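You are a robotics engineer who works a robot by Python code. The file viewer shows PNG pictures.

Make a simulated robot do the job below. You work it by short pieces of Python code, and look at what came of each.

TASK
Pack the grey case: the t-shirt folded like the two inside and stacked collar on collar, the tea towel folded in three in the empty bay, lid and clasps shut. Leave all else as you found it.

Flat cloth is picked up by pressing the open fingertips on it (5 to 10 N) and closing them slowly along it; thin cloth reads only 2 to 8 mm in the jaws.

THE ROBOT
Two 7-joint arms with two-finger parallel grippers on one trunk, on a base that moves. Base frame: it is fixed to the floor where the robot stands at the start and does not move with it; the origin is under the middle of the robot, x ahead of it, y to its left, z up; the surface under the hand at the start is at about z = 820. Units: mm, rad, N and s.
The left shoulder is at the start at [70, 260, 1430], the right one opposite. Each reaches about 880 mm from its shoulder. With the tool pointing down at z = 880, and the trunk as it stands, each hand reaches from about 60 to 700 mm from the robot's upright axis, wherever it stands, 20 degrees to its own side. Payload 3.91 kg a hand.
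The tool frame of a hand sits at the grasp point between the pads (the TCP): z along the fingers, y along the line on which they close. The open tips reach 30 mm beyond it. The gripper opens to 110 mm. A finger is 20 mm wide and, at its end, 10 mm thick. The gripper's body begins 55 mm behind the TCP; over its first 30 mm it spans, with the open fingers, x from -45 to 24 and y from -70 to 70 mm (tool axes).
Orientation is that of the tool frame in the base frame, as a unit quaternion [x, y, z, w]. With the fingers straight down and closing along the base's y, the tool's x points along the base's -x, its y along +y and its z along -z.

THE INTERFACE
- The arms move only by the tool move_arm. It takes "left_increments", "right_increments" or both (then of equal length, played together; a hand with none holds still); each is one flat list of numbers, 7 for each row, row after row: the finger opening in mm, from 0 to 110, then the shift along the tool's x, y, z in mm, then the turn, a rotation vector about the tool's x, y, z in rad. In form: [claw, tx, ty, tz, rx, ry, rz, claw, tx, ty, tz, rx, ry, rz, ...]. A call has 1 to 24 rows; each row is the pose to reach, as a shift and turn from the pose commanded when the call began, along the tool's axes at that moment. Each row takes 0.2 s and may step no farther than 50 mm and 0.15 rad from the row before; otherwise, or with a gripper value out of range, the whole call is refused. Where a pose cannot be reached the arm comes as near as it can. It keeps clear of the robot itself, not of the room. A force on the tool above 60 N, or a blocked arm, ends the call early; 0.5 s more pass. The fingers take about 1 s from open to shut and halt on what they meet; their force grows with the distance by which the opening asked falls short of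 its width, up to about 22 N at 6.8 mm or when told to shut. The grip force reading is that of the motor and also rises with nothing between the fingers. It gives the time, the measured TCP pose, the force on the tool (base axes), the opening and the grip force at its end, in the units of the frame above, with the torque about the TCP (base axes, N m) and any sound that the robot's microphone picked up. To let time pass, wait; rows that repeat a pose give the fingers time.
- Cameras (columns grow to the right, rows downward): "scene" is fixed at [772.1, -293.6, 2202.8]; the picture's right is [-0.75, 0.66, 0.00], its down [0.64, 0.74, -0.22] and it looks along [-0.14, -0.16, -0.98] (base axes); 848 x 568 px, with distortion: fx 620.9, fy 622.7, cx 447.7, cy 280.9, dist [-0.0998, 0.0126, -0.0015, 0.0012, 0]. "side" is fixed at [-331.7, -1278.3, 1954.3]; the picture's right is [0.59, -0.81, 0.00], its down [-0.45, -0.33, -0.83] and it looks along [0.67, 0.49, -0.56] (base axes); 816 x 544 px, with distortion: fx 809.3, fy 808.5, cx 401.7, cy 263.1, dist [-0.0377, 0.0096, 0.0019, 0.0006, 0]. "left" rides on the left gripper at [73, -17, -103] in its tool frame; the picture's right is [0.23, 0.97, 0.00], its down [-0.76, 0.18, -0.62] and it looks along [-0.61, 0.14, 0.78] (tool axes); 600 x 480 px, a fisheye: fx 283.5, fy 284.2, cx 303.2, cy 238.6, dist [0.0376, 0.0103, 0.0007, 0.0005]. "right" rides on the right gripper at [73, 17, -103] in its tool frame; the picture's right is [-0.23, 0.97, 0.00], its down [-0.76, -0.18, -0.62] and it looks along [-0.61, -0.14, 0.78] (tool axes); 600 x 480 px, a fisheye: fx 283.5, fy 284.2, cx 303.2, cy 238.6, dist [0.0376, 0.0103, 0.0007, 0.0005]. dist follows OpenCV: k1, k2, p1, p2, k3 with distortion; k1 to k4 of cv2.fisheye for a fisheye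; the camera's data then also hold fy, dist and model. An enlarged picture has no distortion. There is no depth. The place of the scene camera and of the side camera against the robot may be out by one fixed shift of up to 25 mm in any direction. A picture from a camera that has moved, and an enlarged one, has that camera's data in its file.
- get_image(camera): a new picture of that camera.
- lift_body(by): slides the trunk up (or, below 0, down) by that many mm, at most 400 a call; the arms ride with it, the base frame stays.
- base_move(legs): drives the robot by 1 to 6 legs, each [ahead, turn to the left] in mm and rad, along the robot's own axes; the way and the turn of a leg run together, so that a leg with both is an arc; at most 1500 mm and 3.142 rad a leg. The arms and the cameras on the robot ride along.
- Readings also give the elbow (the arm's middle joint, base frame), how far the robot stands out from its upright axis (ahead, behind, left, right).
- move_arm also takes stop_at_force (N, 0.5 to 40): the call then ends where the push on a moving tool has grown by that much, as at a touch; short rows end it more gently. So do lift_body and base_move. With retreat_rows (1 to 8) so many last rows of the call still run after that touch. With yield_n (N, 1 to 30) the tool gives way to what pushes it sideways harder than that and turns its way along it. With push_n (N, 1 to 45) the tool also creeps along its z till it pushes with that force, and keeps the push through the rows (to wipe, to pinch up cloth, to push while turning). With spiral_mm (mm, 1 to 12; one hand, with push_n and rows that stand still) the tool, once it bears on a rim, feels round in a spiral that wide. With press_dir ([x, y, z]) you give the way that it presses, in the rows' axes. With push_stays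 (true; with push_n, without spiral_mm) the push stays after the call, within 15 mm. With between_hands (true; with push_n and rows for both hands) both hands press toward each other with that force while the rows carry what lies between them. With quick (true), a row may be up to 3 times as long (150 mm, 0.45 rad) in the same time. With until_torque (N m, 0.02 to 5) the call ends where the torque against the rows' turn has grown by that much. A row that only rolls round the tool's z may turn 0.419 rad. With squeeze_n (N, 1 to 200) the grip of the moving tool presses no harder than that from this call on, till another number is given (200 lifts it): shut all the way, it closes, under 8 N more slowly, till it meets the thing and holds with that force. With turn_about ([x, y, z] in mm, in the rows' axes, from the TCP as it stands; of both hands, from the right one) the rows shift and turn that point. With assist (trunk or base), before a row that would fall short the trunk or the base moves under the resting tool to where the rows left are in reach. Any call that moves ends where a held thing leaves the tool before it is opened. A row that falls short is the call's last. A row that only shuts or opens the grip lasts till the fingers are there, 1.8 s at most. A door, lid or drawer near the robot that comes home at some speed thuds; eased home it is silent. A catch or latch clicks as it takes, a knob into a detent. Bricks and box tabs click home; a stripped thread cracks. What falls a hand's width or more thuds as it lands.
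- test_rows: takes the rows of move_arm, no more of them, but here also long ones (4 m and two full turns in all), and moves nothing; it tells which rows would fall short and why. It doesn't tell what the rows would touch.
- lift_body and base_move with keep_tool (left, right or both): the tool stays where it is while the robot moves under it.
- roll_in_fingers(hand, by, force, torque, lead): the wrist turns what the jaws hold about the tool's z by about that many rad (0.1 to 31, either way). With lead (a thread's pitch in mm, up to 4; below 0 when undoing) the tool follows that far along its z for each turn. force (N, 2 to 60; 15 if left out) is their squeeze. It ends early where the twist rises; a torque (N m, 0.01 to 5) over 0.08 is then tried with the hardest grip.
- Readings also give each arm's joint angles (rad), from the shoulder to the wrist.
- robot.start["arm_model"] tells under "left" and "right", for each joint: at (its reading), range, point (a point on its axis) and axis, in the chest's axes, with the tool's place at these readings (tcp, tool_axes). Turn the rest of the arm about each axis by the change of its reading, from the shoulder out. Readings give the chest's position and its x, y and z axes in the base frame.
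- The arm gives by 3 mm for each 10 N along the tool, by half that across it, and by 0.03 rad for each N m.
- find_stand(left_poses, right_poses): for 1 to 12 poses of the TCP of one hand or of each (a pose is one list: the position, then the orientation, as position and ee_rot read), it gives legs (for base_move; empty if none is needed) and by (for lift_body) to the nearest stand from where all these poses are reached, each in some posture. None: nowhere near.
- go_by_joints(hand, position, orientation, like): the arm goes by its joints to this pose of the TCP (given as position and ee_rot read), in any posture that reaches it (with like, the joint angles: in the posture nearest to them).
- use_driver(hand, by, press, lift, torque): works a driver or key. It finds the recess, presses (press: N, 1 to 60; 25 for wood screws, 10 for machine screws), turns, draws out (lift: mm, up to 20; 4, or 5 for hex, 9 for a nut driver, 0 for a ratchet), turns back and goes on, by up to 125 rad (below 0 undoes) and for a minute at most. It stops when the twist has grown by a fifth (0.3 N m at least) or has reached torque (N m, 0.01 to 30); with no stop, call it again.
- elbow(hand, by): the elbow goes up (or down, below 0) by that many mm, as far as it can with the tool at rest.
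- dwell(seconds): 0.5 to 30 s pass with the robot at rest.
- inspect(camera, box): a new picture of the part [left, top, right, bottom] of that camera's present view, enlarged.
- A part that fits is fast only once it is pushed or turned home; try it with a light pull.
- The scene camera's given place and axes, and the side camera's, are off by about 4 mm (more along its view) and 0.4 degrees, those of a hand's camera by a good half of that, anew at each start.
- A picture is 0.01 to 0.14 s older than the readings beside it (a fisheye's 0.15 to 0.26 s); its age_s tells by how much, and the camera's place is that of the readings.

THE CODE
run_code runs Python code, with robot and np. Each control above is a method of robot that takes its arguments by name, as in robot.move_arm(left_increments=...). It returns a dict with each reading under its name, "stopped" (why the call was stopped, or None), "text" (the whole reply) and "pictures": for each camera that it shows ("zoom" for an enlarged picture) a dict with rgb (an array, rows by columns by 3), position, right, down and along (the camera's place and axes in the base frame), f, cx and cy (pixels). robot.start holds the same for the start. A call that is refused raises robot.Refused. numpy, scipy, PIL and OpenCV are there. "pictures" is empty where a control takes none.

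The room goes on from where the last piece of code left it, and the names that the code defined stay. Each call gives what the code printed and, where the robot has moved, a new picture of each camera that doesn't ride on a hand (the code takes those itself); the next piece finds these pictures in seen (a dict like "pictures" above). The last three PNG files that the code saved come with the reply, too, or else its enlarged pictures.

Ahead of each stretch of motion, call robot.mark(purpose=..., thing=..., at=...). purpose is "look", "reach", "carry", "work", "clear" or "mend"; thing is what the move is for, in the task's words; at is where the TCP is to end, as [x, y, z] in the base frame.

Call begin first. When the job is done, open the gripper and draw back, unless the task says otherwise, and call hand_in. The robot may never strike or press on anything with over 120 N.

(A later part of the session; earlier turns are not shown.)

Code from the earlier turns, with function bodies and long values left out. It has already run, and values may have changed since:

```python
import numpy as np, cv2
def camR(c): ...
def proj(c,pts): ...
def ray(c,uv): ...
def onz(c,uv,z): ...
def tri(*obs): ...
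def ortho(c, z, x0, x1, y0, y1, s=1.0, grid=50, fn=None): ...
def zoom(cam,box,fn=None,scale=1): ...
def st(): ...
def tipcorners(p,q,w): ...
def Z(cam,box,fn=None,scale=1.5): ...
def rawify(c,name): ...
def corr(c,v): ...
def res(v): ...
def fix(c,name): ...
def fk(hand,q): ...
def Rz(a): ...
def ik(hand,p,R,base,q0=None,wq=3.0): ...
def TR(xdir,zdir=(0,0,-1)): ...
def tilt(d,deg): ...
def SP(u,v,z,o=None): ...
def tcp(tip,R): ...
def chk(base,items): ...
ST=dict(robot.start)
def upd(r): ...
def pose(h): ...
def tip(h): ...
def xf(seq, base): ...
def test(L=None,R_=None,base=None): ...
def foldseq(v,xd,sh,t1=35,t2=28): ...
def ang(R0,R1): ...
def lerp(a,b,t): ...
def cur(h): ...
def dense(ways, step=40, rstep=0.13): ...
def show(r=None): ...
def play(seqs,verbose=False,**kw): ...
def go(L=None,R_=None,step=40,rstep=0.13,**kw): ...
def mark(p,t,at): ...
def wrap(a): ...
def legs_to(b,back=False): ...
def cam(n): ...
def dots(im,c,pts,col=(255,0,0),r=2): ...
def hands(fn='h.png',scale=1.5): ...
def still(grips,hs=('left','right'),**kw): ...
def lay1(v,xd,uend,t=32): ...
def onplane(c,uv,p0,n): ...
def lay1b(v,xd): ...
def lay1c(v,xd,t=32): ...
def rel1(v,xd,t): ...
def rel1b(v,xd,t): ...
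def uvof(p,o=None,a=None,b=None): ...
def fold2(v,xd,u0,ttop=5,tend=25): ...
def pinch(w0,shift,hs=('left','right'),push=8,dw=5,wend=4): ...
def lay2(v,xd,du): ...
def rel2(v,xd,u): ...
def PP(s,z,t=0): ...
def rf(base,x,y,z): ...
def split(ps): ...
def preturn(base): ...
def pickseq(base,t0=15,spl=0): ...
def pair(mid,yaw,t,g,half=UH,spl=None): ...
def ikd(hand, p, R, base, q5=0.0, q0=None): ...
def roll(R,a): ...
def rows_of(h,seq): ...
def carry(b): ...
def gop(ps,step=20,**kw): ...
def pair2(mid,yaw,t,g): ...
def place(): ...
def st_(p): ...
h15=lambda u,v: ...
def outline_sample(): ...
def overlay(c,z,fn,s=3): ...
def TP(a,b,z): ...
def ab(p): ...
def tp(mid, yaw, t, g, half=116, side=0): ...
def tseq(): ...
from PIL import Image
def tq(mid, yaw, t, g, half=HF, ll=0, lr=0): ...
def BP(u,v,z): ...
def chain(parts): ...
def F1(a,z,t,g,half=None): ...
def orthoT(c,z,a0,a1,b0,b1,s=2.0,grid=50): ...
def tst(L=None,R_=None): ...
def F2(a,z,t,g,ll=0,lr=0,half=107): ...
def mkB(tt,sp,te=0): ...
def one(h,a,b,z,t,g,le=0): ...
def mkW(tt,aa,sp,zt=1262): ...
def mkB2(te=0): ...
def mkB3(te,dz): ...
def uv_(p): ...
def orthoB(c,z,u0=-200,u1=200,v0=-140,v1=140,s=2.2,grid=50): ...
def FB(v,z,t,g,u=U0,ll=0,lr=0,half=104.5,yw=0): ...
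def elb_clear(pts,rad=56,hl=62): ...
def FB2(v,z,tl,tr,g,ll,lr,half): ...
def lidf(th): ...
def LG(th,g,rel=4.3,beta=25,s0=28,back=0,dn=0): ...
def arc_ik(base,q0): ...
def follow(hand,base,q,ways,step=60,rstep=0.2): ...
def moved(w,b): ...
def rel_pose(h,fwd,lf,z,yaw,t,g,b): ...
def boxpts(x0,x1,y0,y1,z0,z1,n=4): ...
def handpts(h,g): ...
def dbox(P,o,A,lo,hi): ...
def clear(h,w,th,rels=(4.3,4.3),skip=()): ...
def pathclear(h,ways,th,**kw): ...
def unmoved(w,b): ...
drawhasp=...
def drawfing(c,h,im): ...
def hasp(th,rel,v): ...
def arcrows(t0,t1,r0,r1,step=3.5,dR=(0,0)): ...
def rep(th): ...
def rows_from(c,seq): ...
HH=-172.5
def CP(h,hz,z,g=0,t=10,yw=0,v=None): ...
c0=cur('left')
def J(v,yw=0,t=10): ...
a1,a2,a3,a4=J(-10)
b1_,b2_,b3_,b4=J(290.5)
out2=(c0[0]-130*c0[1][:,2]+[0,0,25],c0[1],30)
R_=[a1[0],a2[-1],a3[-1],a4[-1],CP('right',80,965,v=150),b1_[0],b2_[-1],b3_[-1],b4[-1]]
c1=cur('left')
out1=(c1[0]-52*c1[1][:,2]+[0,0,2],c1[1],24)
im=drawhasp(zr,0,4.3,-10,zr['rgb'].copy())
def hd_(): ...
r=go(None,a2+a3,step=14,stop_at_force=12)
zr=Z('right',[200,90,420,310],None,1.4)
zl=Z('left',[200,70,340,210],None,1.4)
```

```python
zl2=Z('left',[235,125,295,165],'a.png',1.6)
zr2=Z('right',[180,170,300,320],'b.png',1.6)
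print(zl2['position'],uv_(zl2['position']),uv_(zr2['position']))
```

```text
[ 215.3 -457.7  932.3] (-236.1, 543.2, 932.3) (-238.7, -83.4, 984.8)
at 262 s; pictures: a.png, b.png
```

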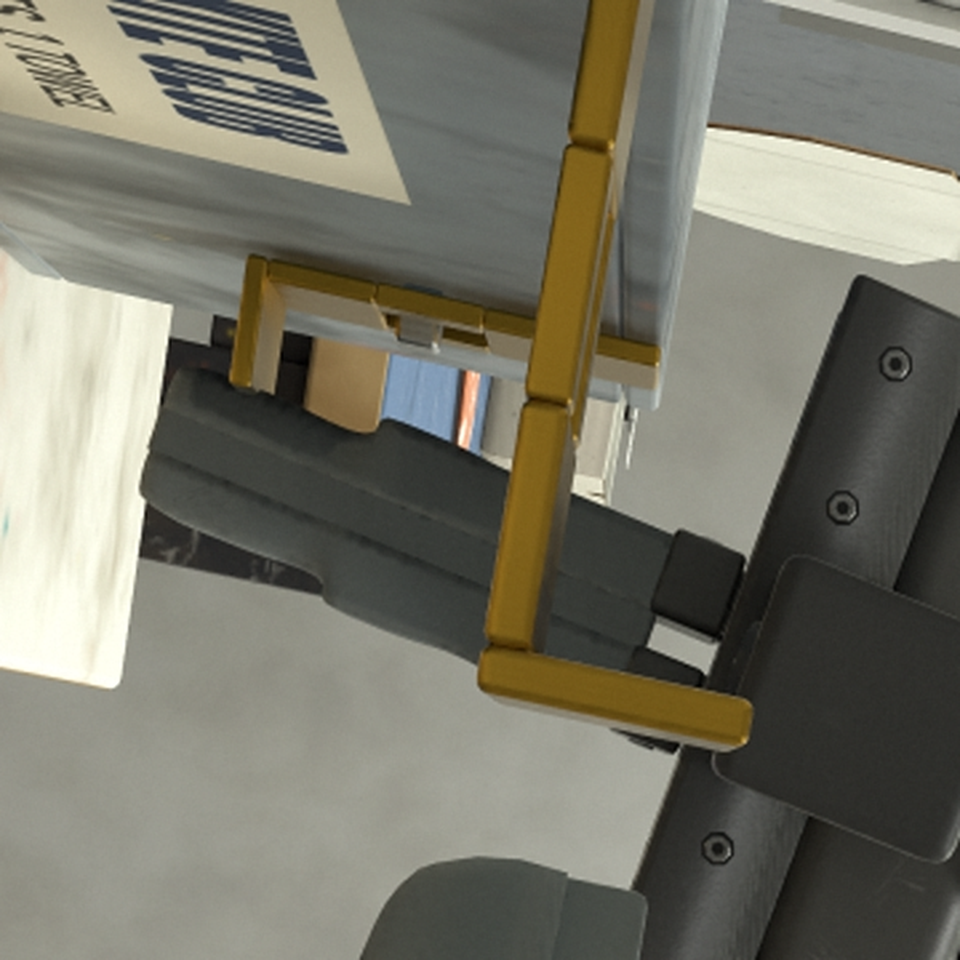

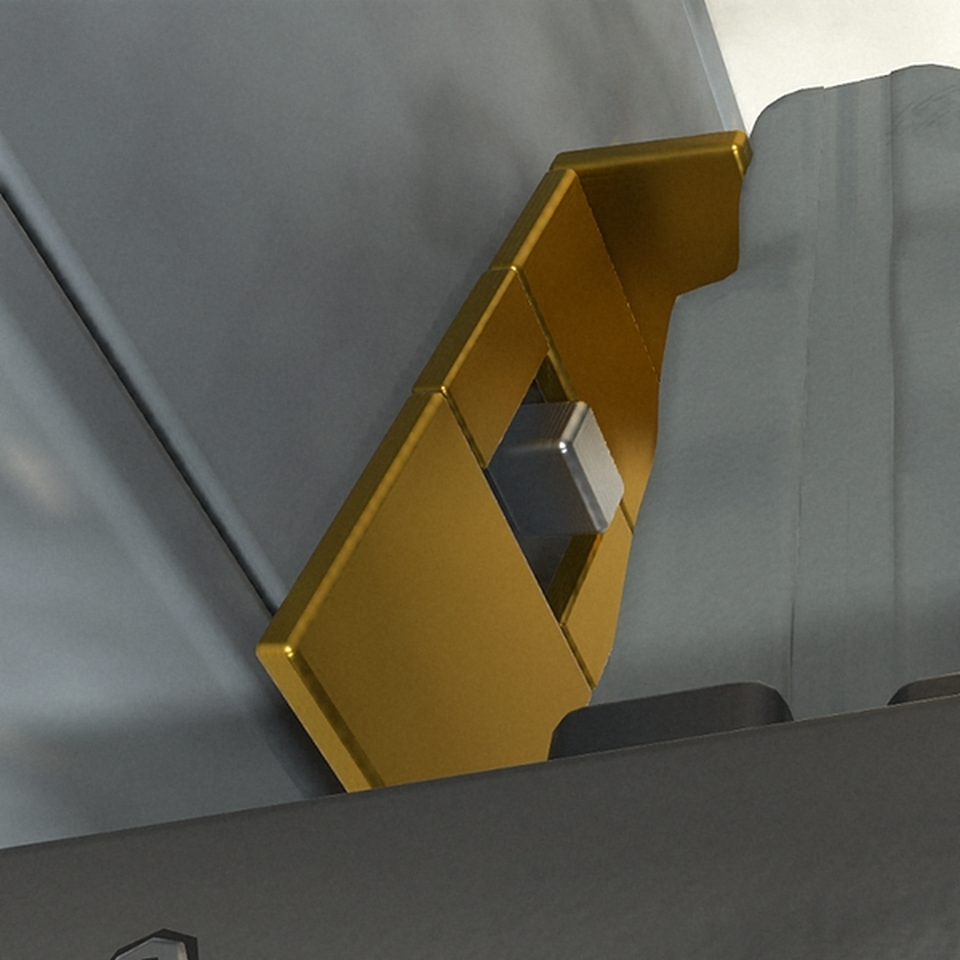

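```python
w=[CP('right',42,861,v=-10),CP('right',58,905,v=15),CP('right',60,955,v=110),CP('right',58,964,v=240),b1_[0]]
print(pathclear('right',[cur('right')]+w,0,rels=(0,-90)))
t=tst(None,w+[b2_[-1],b3_[-1]]); print(t)
if t=='OK':
    mark('reach','left clasp',tcp(b1_[0][0],b1_[0][1]))
    go(None,w,step=32); show(); print(hd_())
    zr=Z('right',[200,60,420,310],None,1.4); im=drawhasp(zr,0,0,290.5,zr['rgb'].copy()); zl=Z('left',[200,70,340,210],None,1.4); Image.fromarray(np.hstack([zl['rgb'],im])).save('a.png')
```

```text
[('fing-hR', np.float64(4.3)), ('fing-hR', np.float64(17.8)), ('fing-hR', np.float64(46.5)), ('fing-hL', np.float64(36.5)), ('fing-hL', np.float64(17.4))]
OK
left: tip [ 215.7 -609.1  948. ] z [ 0.48 -0.88 -0.  ] F [ 4.8  2.2 -2.2] w 29.9 gf 0.0 q [-0.22  0.51 -1.38  1.73  0.72  0.37 -1.42] elb [122.0, -156.0, 1090.0]
right: tip [ 245.3 -707.4  955.1] z [ 0.18  0.01 -0.98] F [-0.5 -0.3  0.5] w 0.0 gf 17.4 q [ 1.34 -0.04 -2.15  2.18 -1.28 -0.69  1.84] elb [316.0, -899.1, 1323.0]
base [-23.5, -549.4, -0.334] chest z 1428.1 t 265.7 stopped None
hz 49.3 depth -32.6 v 292.1
at 266 s; pictures: scene, side, a.png
```

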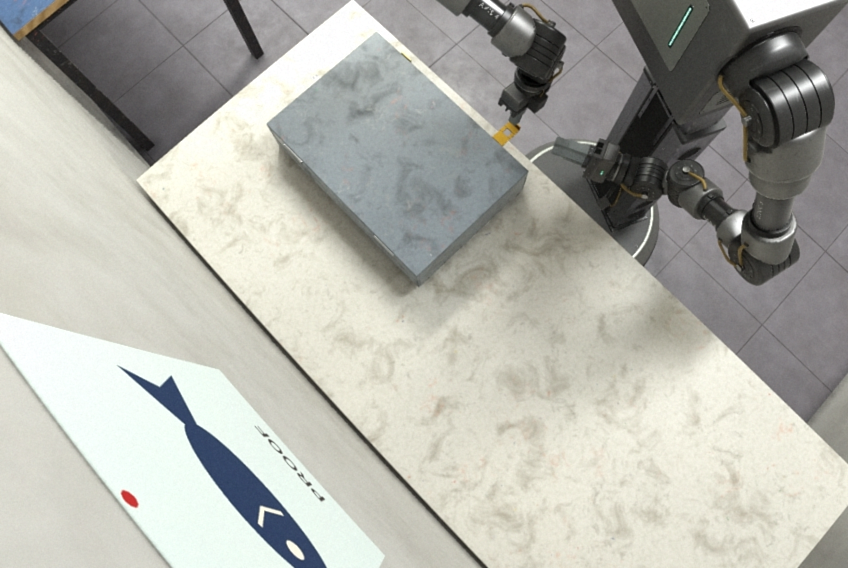

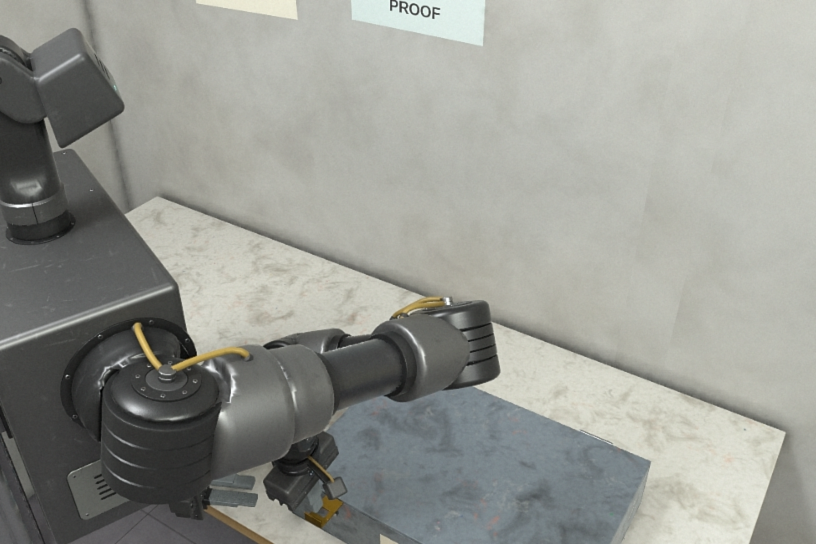

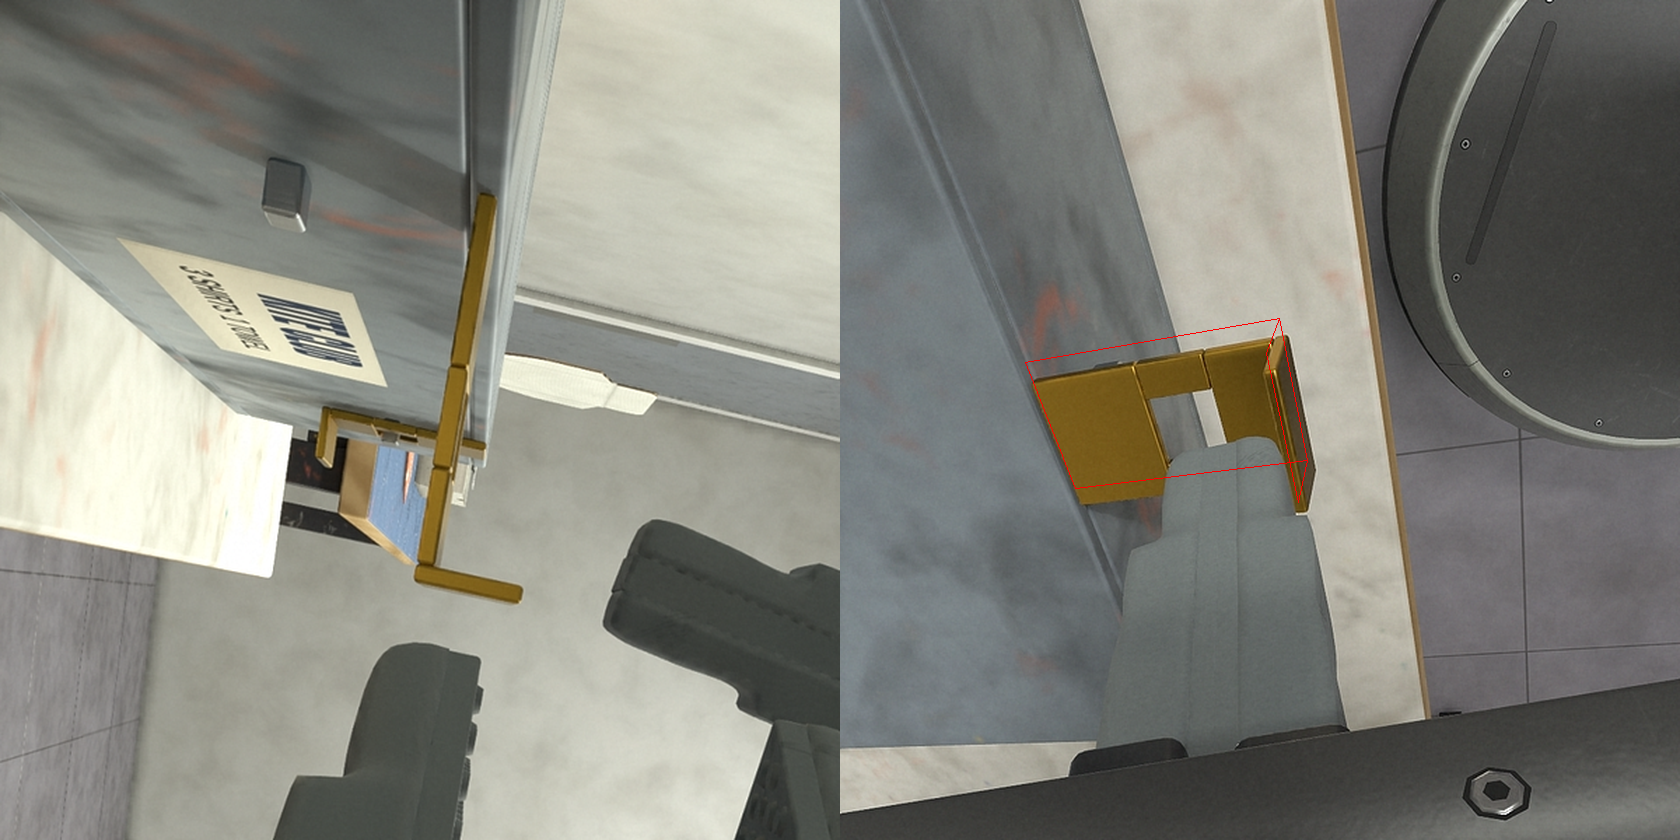

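```python
f=lambda hz,d:CP('right',hz,922.5-d,0,10,0,290.5)
w=[f(56.5,-22),f(56.5,20),f(55,40),f(53,48),f(49,52),f(45.5,55),f(42,58),f(39.5,59.5),f(37,61),f(35,62),f(33,63),f(31,64),f(29,65),f(27,65.5),f(25,66),f(23,66.5)]
mark('work','left clasp',tcp(w[-1][0],w[-1][1]))
r=go(None,w,step=14,stop_at_force=12); show(); print(hd_()); print([l for l in r['text'].split('\n') if not l.startswith(('left','right','chest','trunk','robot','stands'))])
zr=Z('right',[180,170,300,320],None,1.4); zl=Z('left',[200,70,340,210],None,1.4); Image.fromarray(np.hstack([zl['rgb'],zr['rgb']])).save('a.png')
```

```text
heard: thud
left: tip [ 214.6 -609.3  948.3] z [ 0.48 -0.88 -0.  ] F [ 4.3  2.4 -2.5] w 29.9 gf 0.1 q [-0.22  0.51 -1.38  1.73  0.72  0.37 -1.42] elb [122.0, -156.0, 1090.0]
right: tip [ 267.9 -708.2  856.5] z [ 0.17  0.02 -0.99] F [-8.3 -1.5  3.4] w 0.0 gf 17.2 q [ 1.14  0.05 -2.2   1.83 -0.98 -0.73  1.32] elb [280.0, -925.0, 1255.0]
base [-23.5, -549.3, -0.334] chest z 1428.7 t 271.8 stopped None
hz 26.8 depth 66.0 v 289.9
['clock: 271.8', 'heard: thud']
at 272 s; pictures: scene, side, a.png
```

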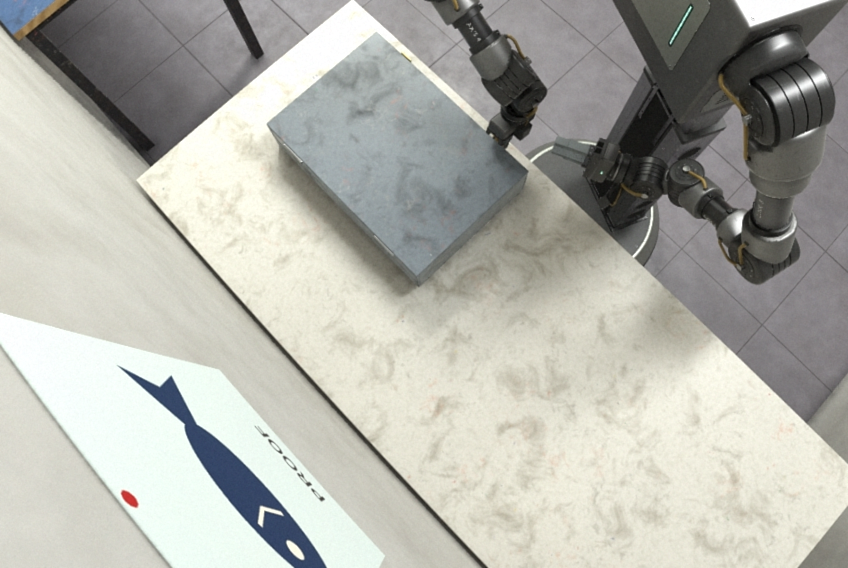

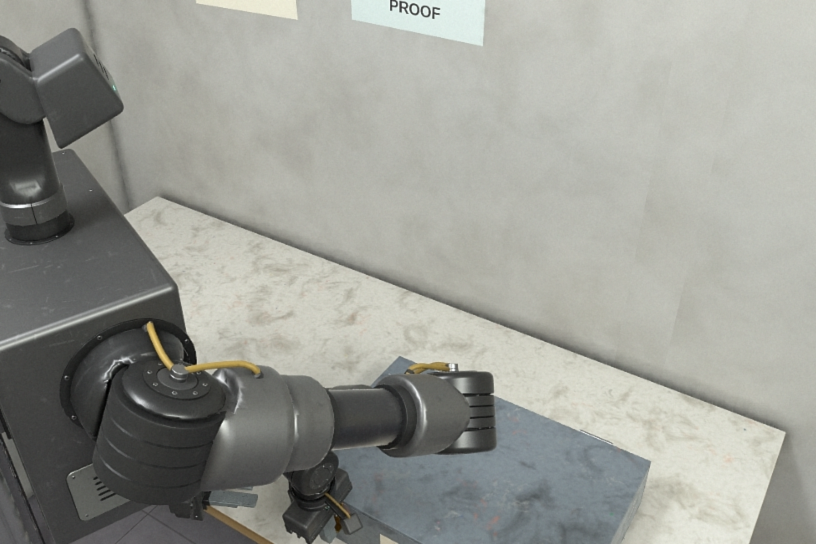

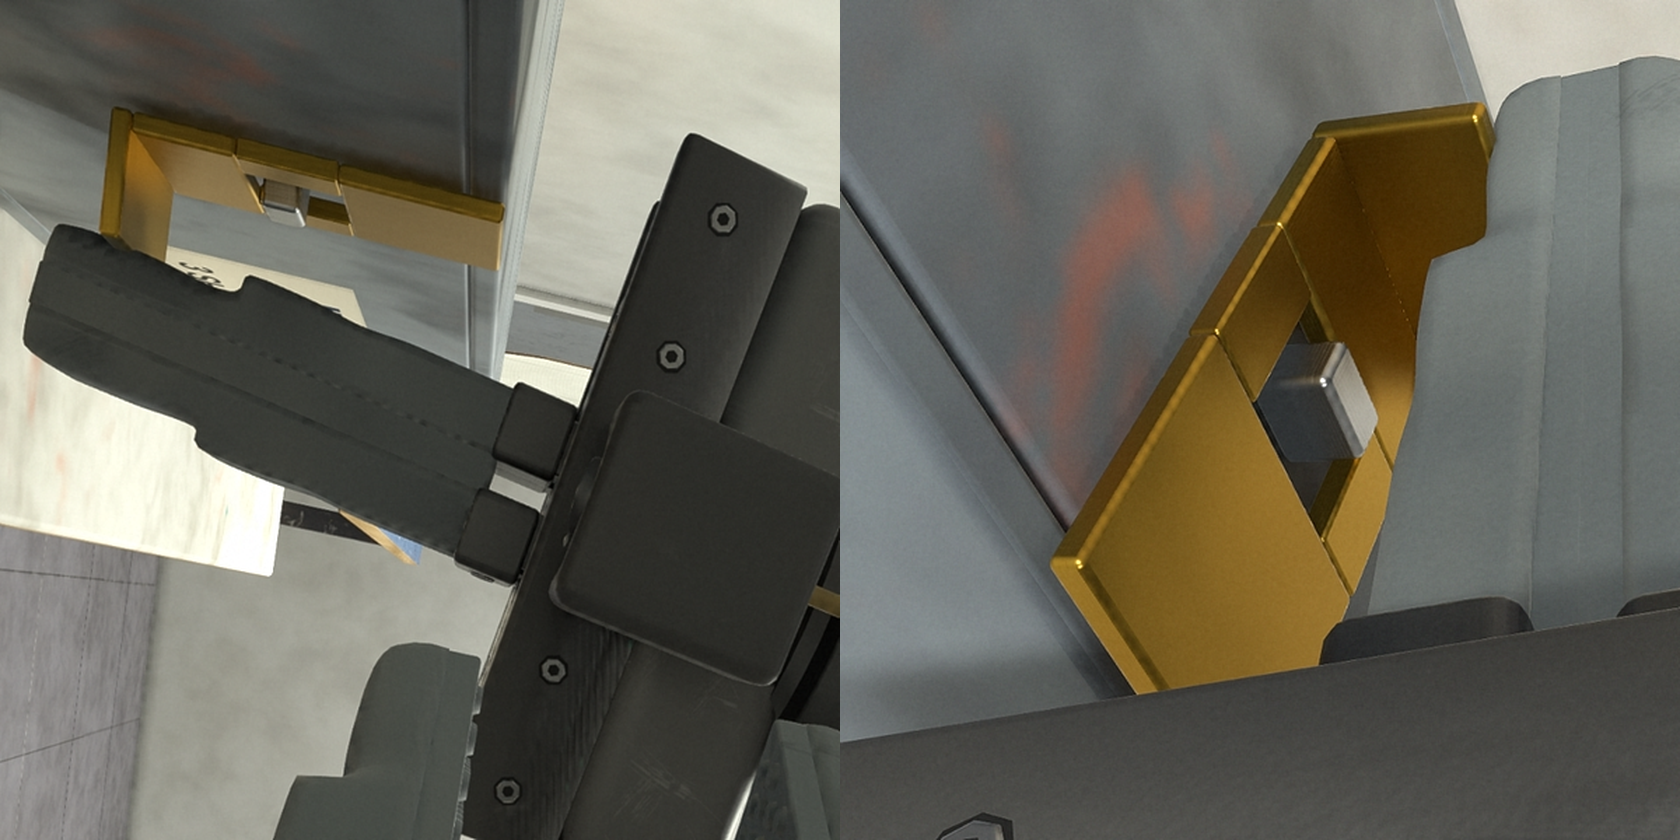

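```python
w=[CP('right',50,862,v=288),CP('right',85,925,g=15,v=245),CP('right',135,1010,g=60,v=130)]
t=tst(None,w); print(t,pathclear('right',[cur('right')]+w,0,rels=(-90,-90)))
if t=='OK':
    mark('clear','left clasp',tcp(w[-1][0],w[-1][1]))
    go(None,w,step=30); show()
    print(clear('left',cur('left'),0,rels=(-90,-90)),clear('right',cur('right'),0,rels=(-90,-90)))
    cl,cr=hands(); zl=Z('left',[200,60,330,190],'a.png',1.5)
    zs=Z('scene',[250,20,550,300],'b.png',1.3)
```

```text
right hand  row 3 (row 3: joint 3, 4 at its end ; short by 23.0 mm and 0.0  [('fing-hL', np.float64(4.7)), ('fing-hL', np.float64(27.0)), ('fing-lid', np.float64(72.1))]
at 272 s; pictures: scene, side
```

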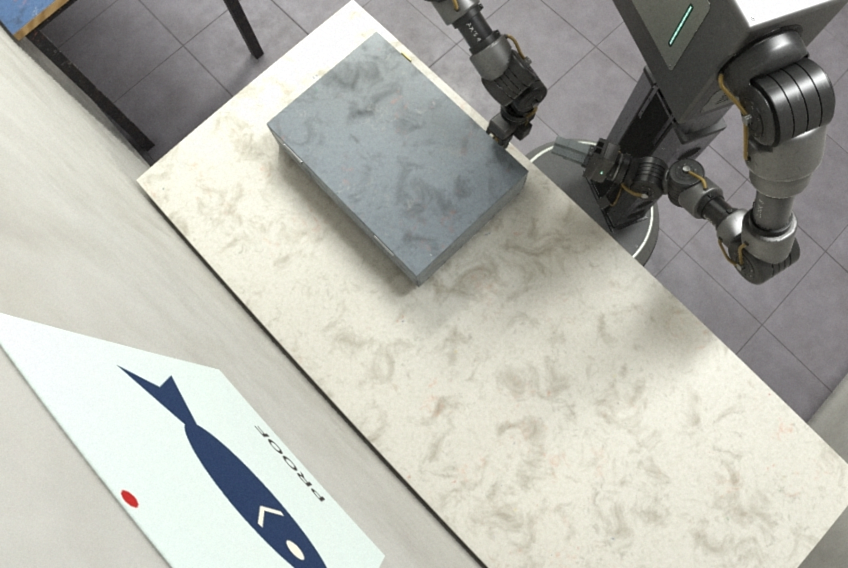

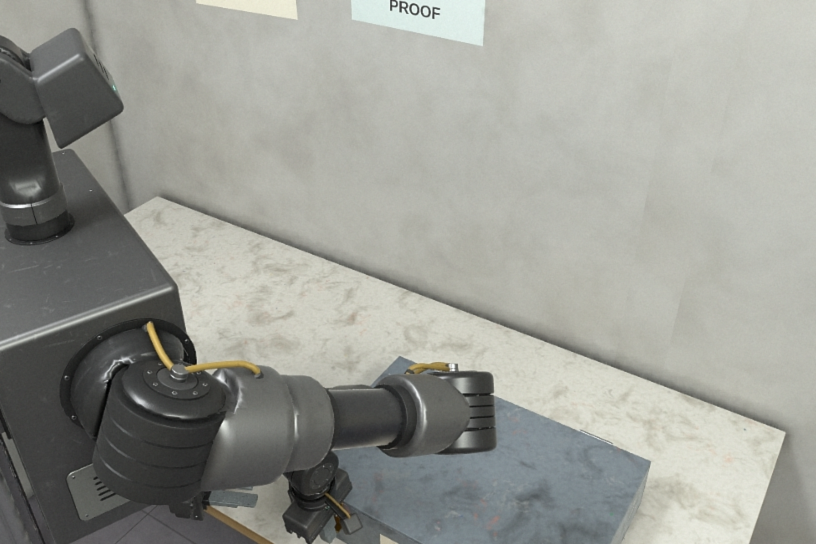

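```python
w=[CP('right',50,862,v=288),CP('right',72,900,g=20,v=270),CP('right',88,950,g=60,v=240,t=5)]
t=tst(None,w); print(t,pathclear('right',[cur('right')]+w,0,rels=(-90,-90)))
if t=='OK':
    hb=ST['robot x, y, heading'][2]
    mark('clear','grey case',tcp(w[-1][0],w[-1][1])-130*np.array([np.cos(hb),np.sin(hb),0]))
    go(None,w,step=28)
    zl=Z('left',[200,60,330,190],'a.png',1.5)
    r=upd(robot.base_move(legs=[[-130,0]])); show()
    print(clear('left',cur('left'),0,rels=(-90,-90)),clear('right',cur('right'),0,rels=(-90,-90)))
    cl,cr=hands(); zs=Z('scene',[250,20,550,300],'b.png',1.3)
    for nm,p in[('FL',(291,-608,925)),('FR',(323,-1105,925)),('BR',(661,-1084,925)),('BL',(629,-587,925))]: print(nm,proj(zs,np.array(p,float)).round())
```

```text
OK [('fing-hL', np.float64(4.7)), ('fing-hL', np.float64(25.4)), ('fing-hL', np.float64(48.3))]
left: tip [  95.6 -567.   947.5] z [ 0.48 -0.88 -0.  ] F [ 4.5  2.2 -2.5] w 29.9 gf 0.0 q [-0.22  0.51 -1.38  1.73  0.72  0.37 -1.42] elb [0.0, -113.0, 1089.0]
right: tip [  92.8 -719.2  948.1] z [ 0.09  0.01 -1.  ] F [ 0.  -0.2  0.4] w 60.2 gf 0.1 q [ 1.33  0.14 -2.18  2.26 -1.22 -0.68  1.69] elb [170.0, -922.0, 1319.0]
base [-141.5, -508.0, -0.339] chest z 1427.6 t 274.7 stopped None
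('cam-table', np.float64(109.0)) ('fing-table', np.float64(156.7))
FL [890. 409.]
FR [491.  39.]
BR [204. 281.]
BL [601. 680.]
at 275 s; pictures: scene, side, a.png, h.png, b.png
```

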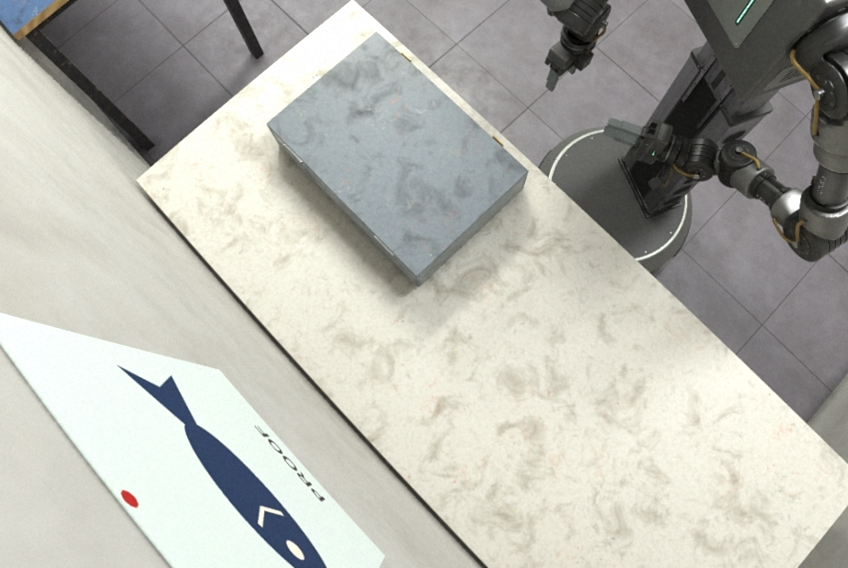

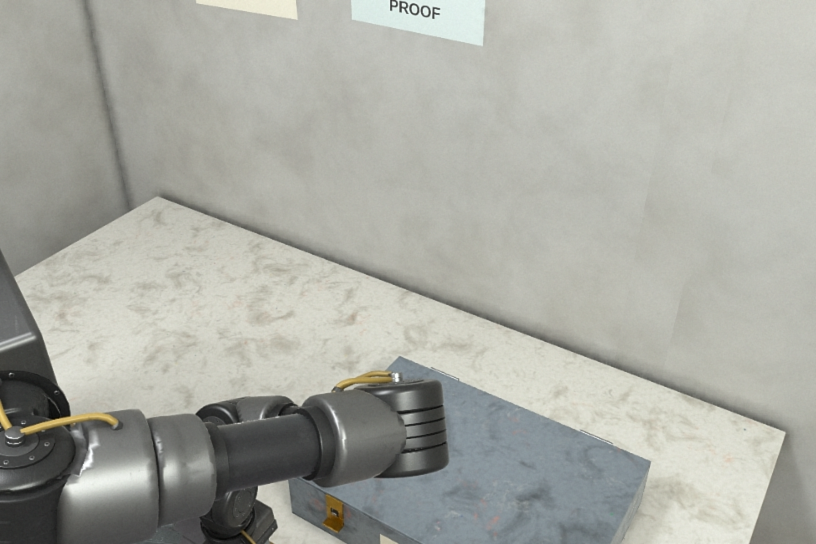

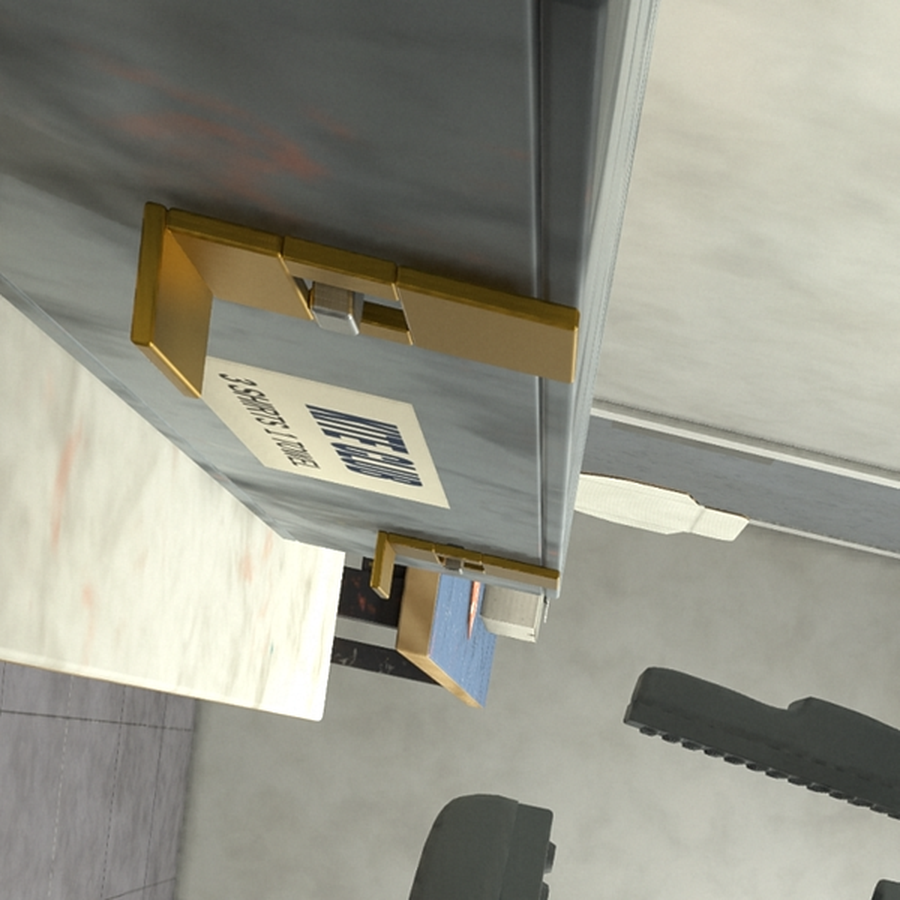

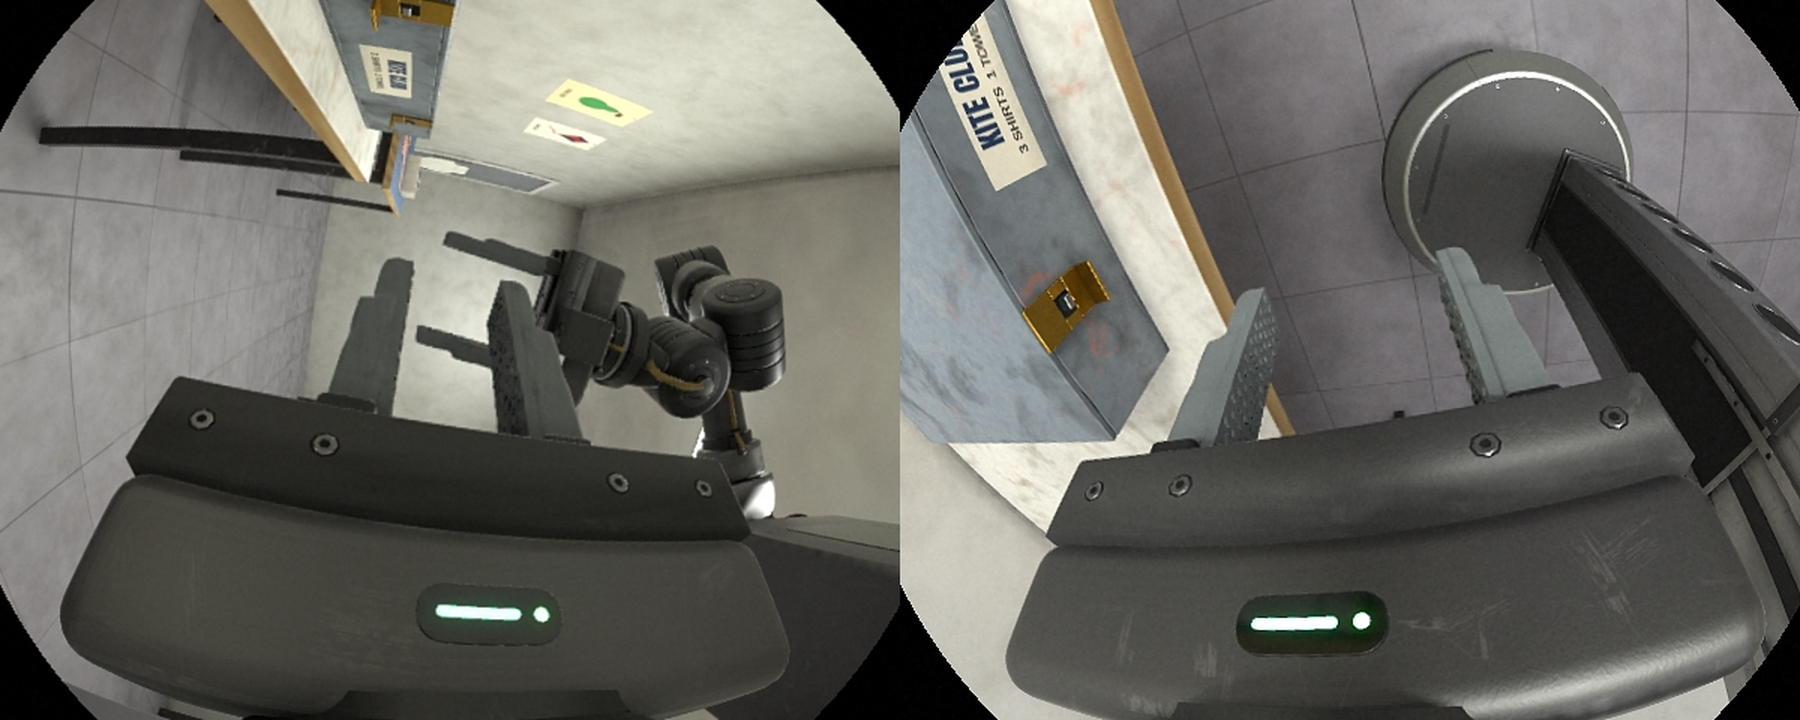

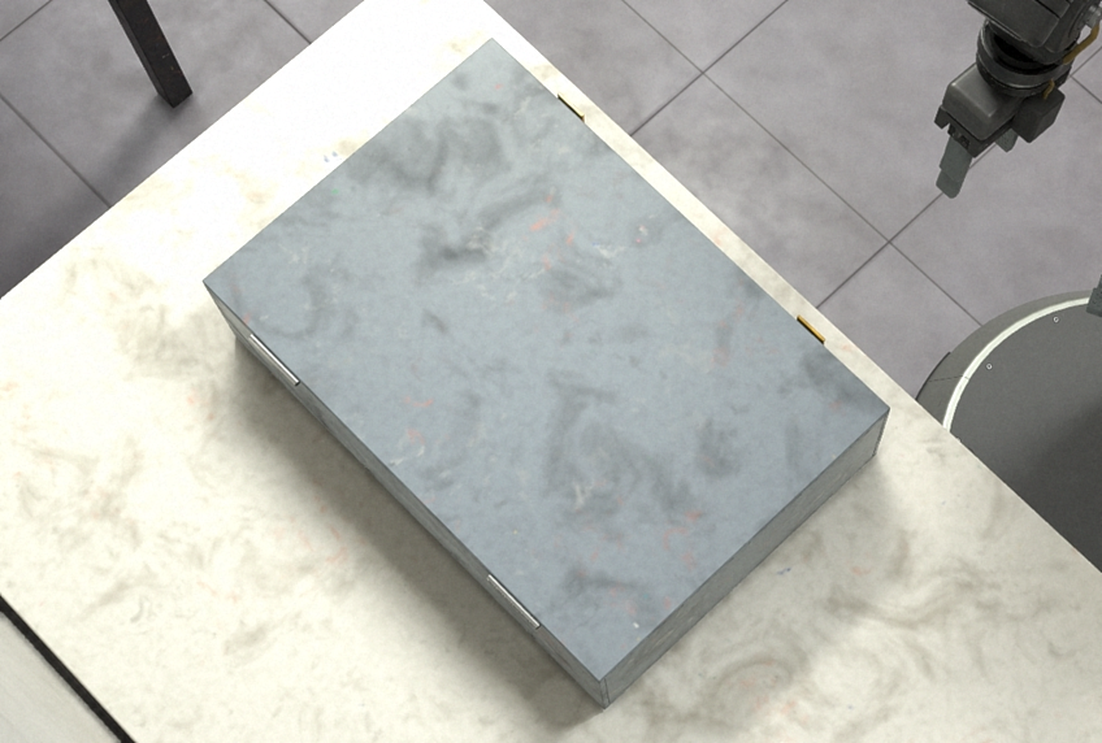

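Request:
hand_in()

```text
Handed in.
```

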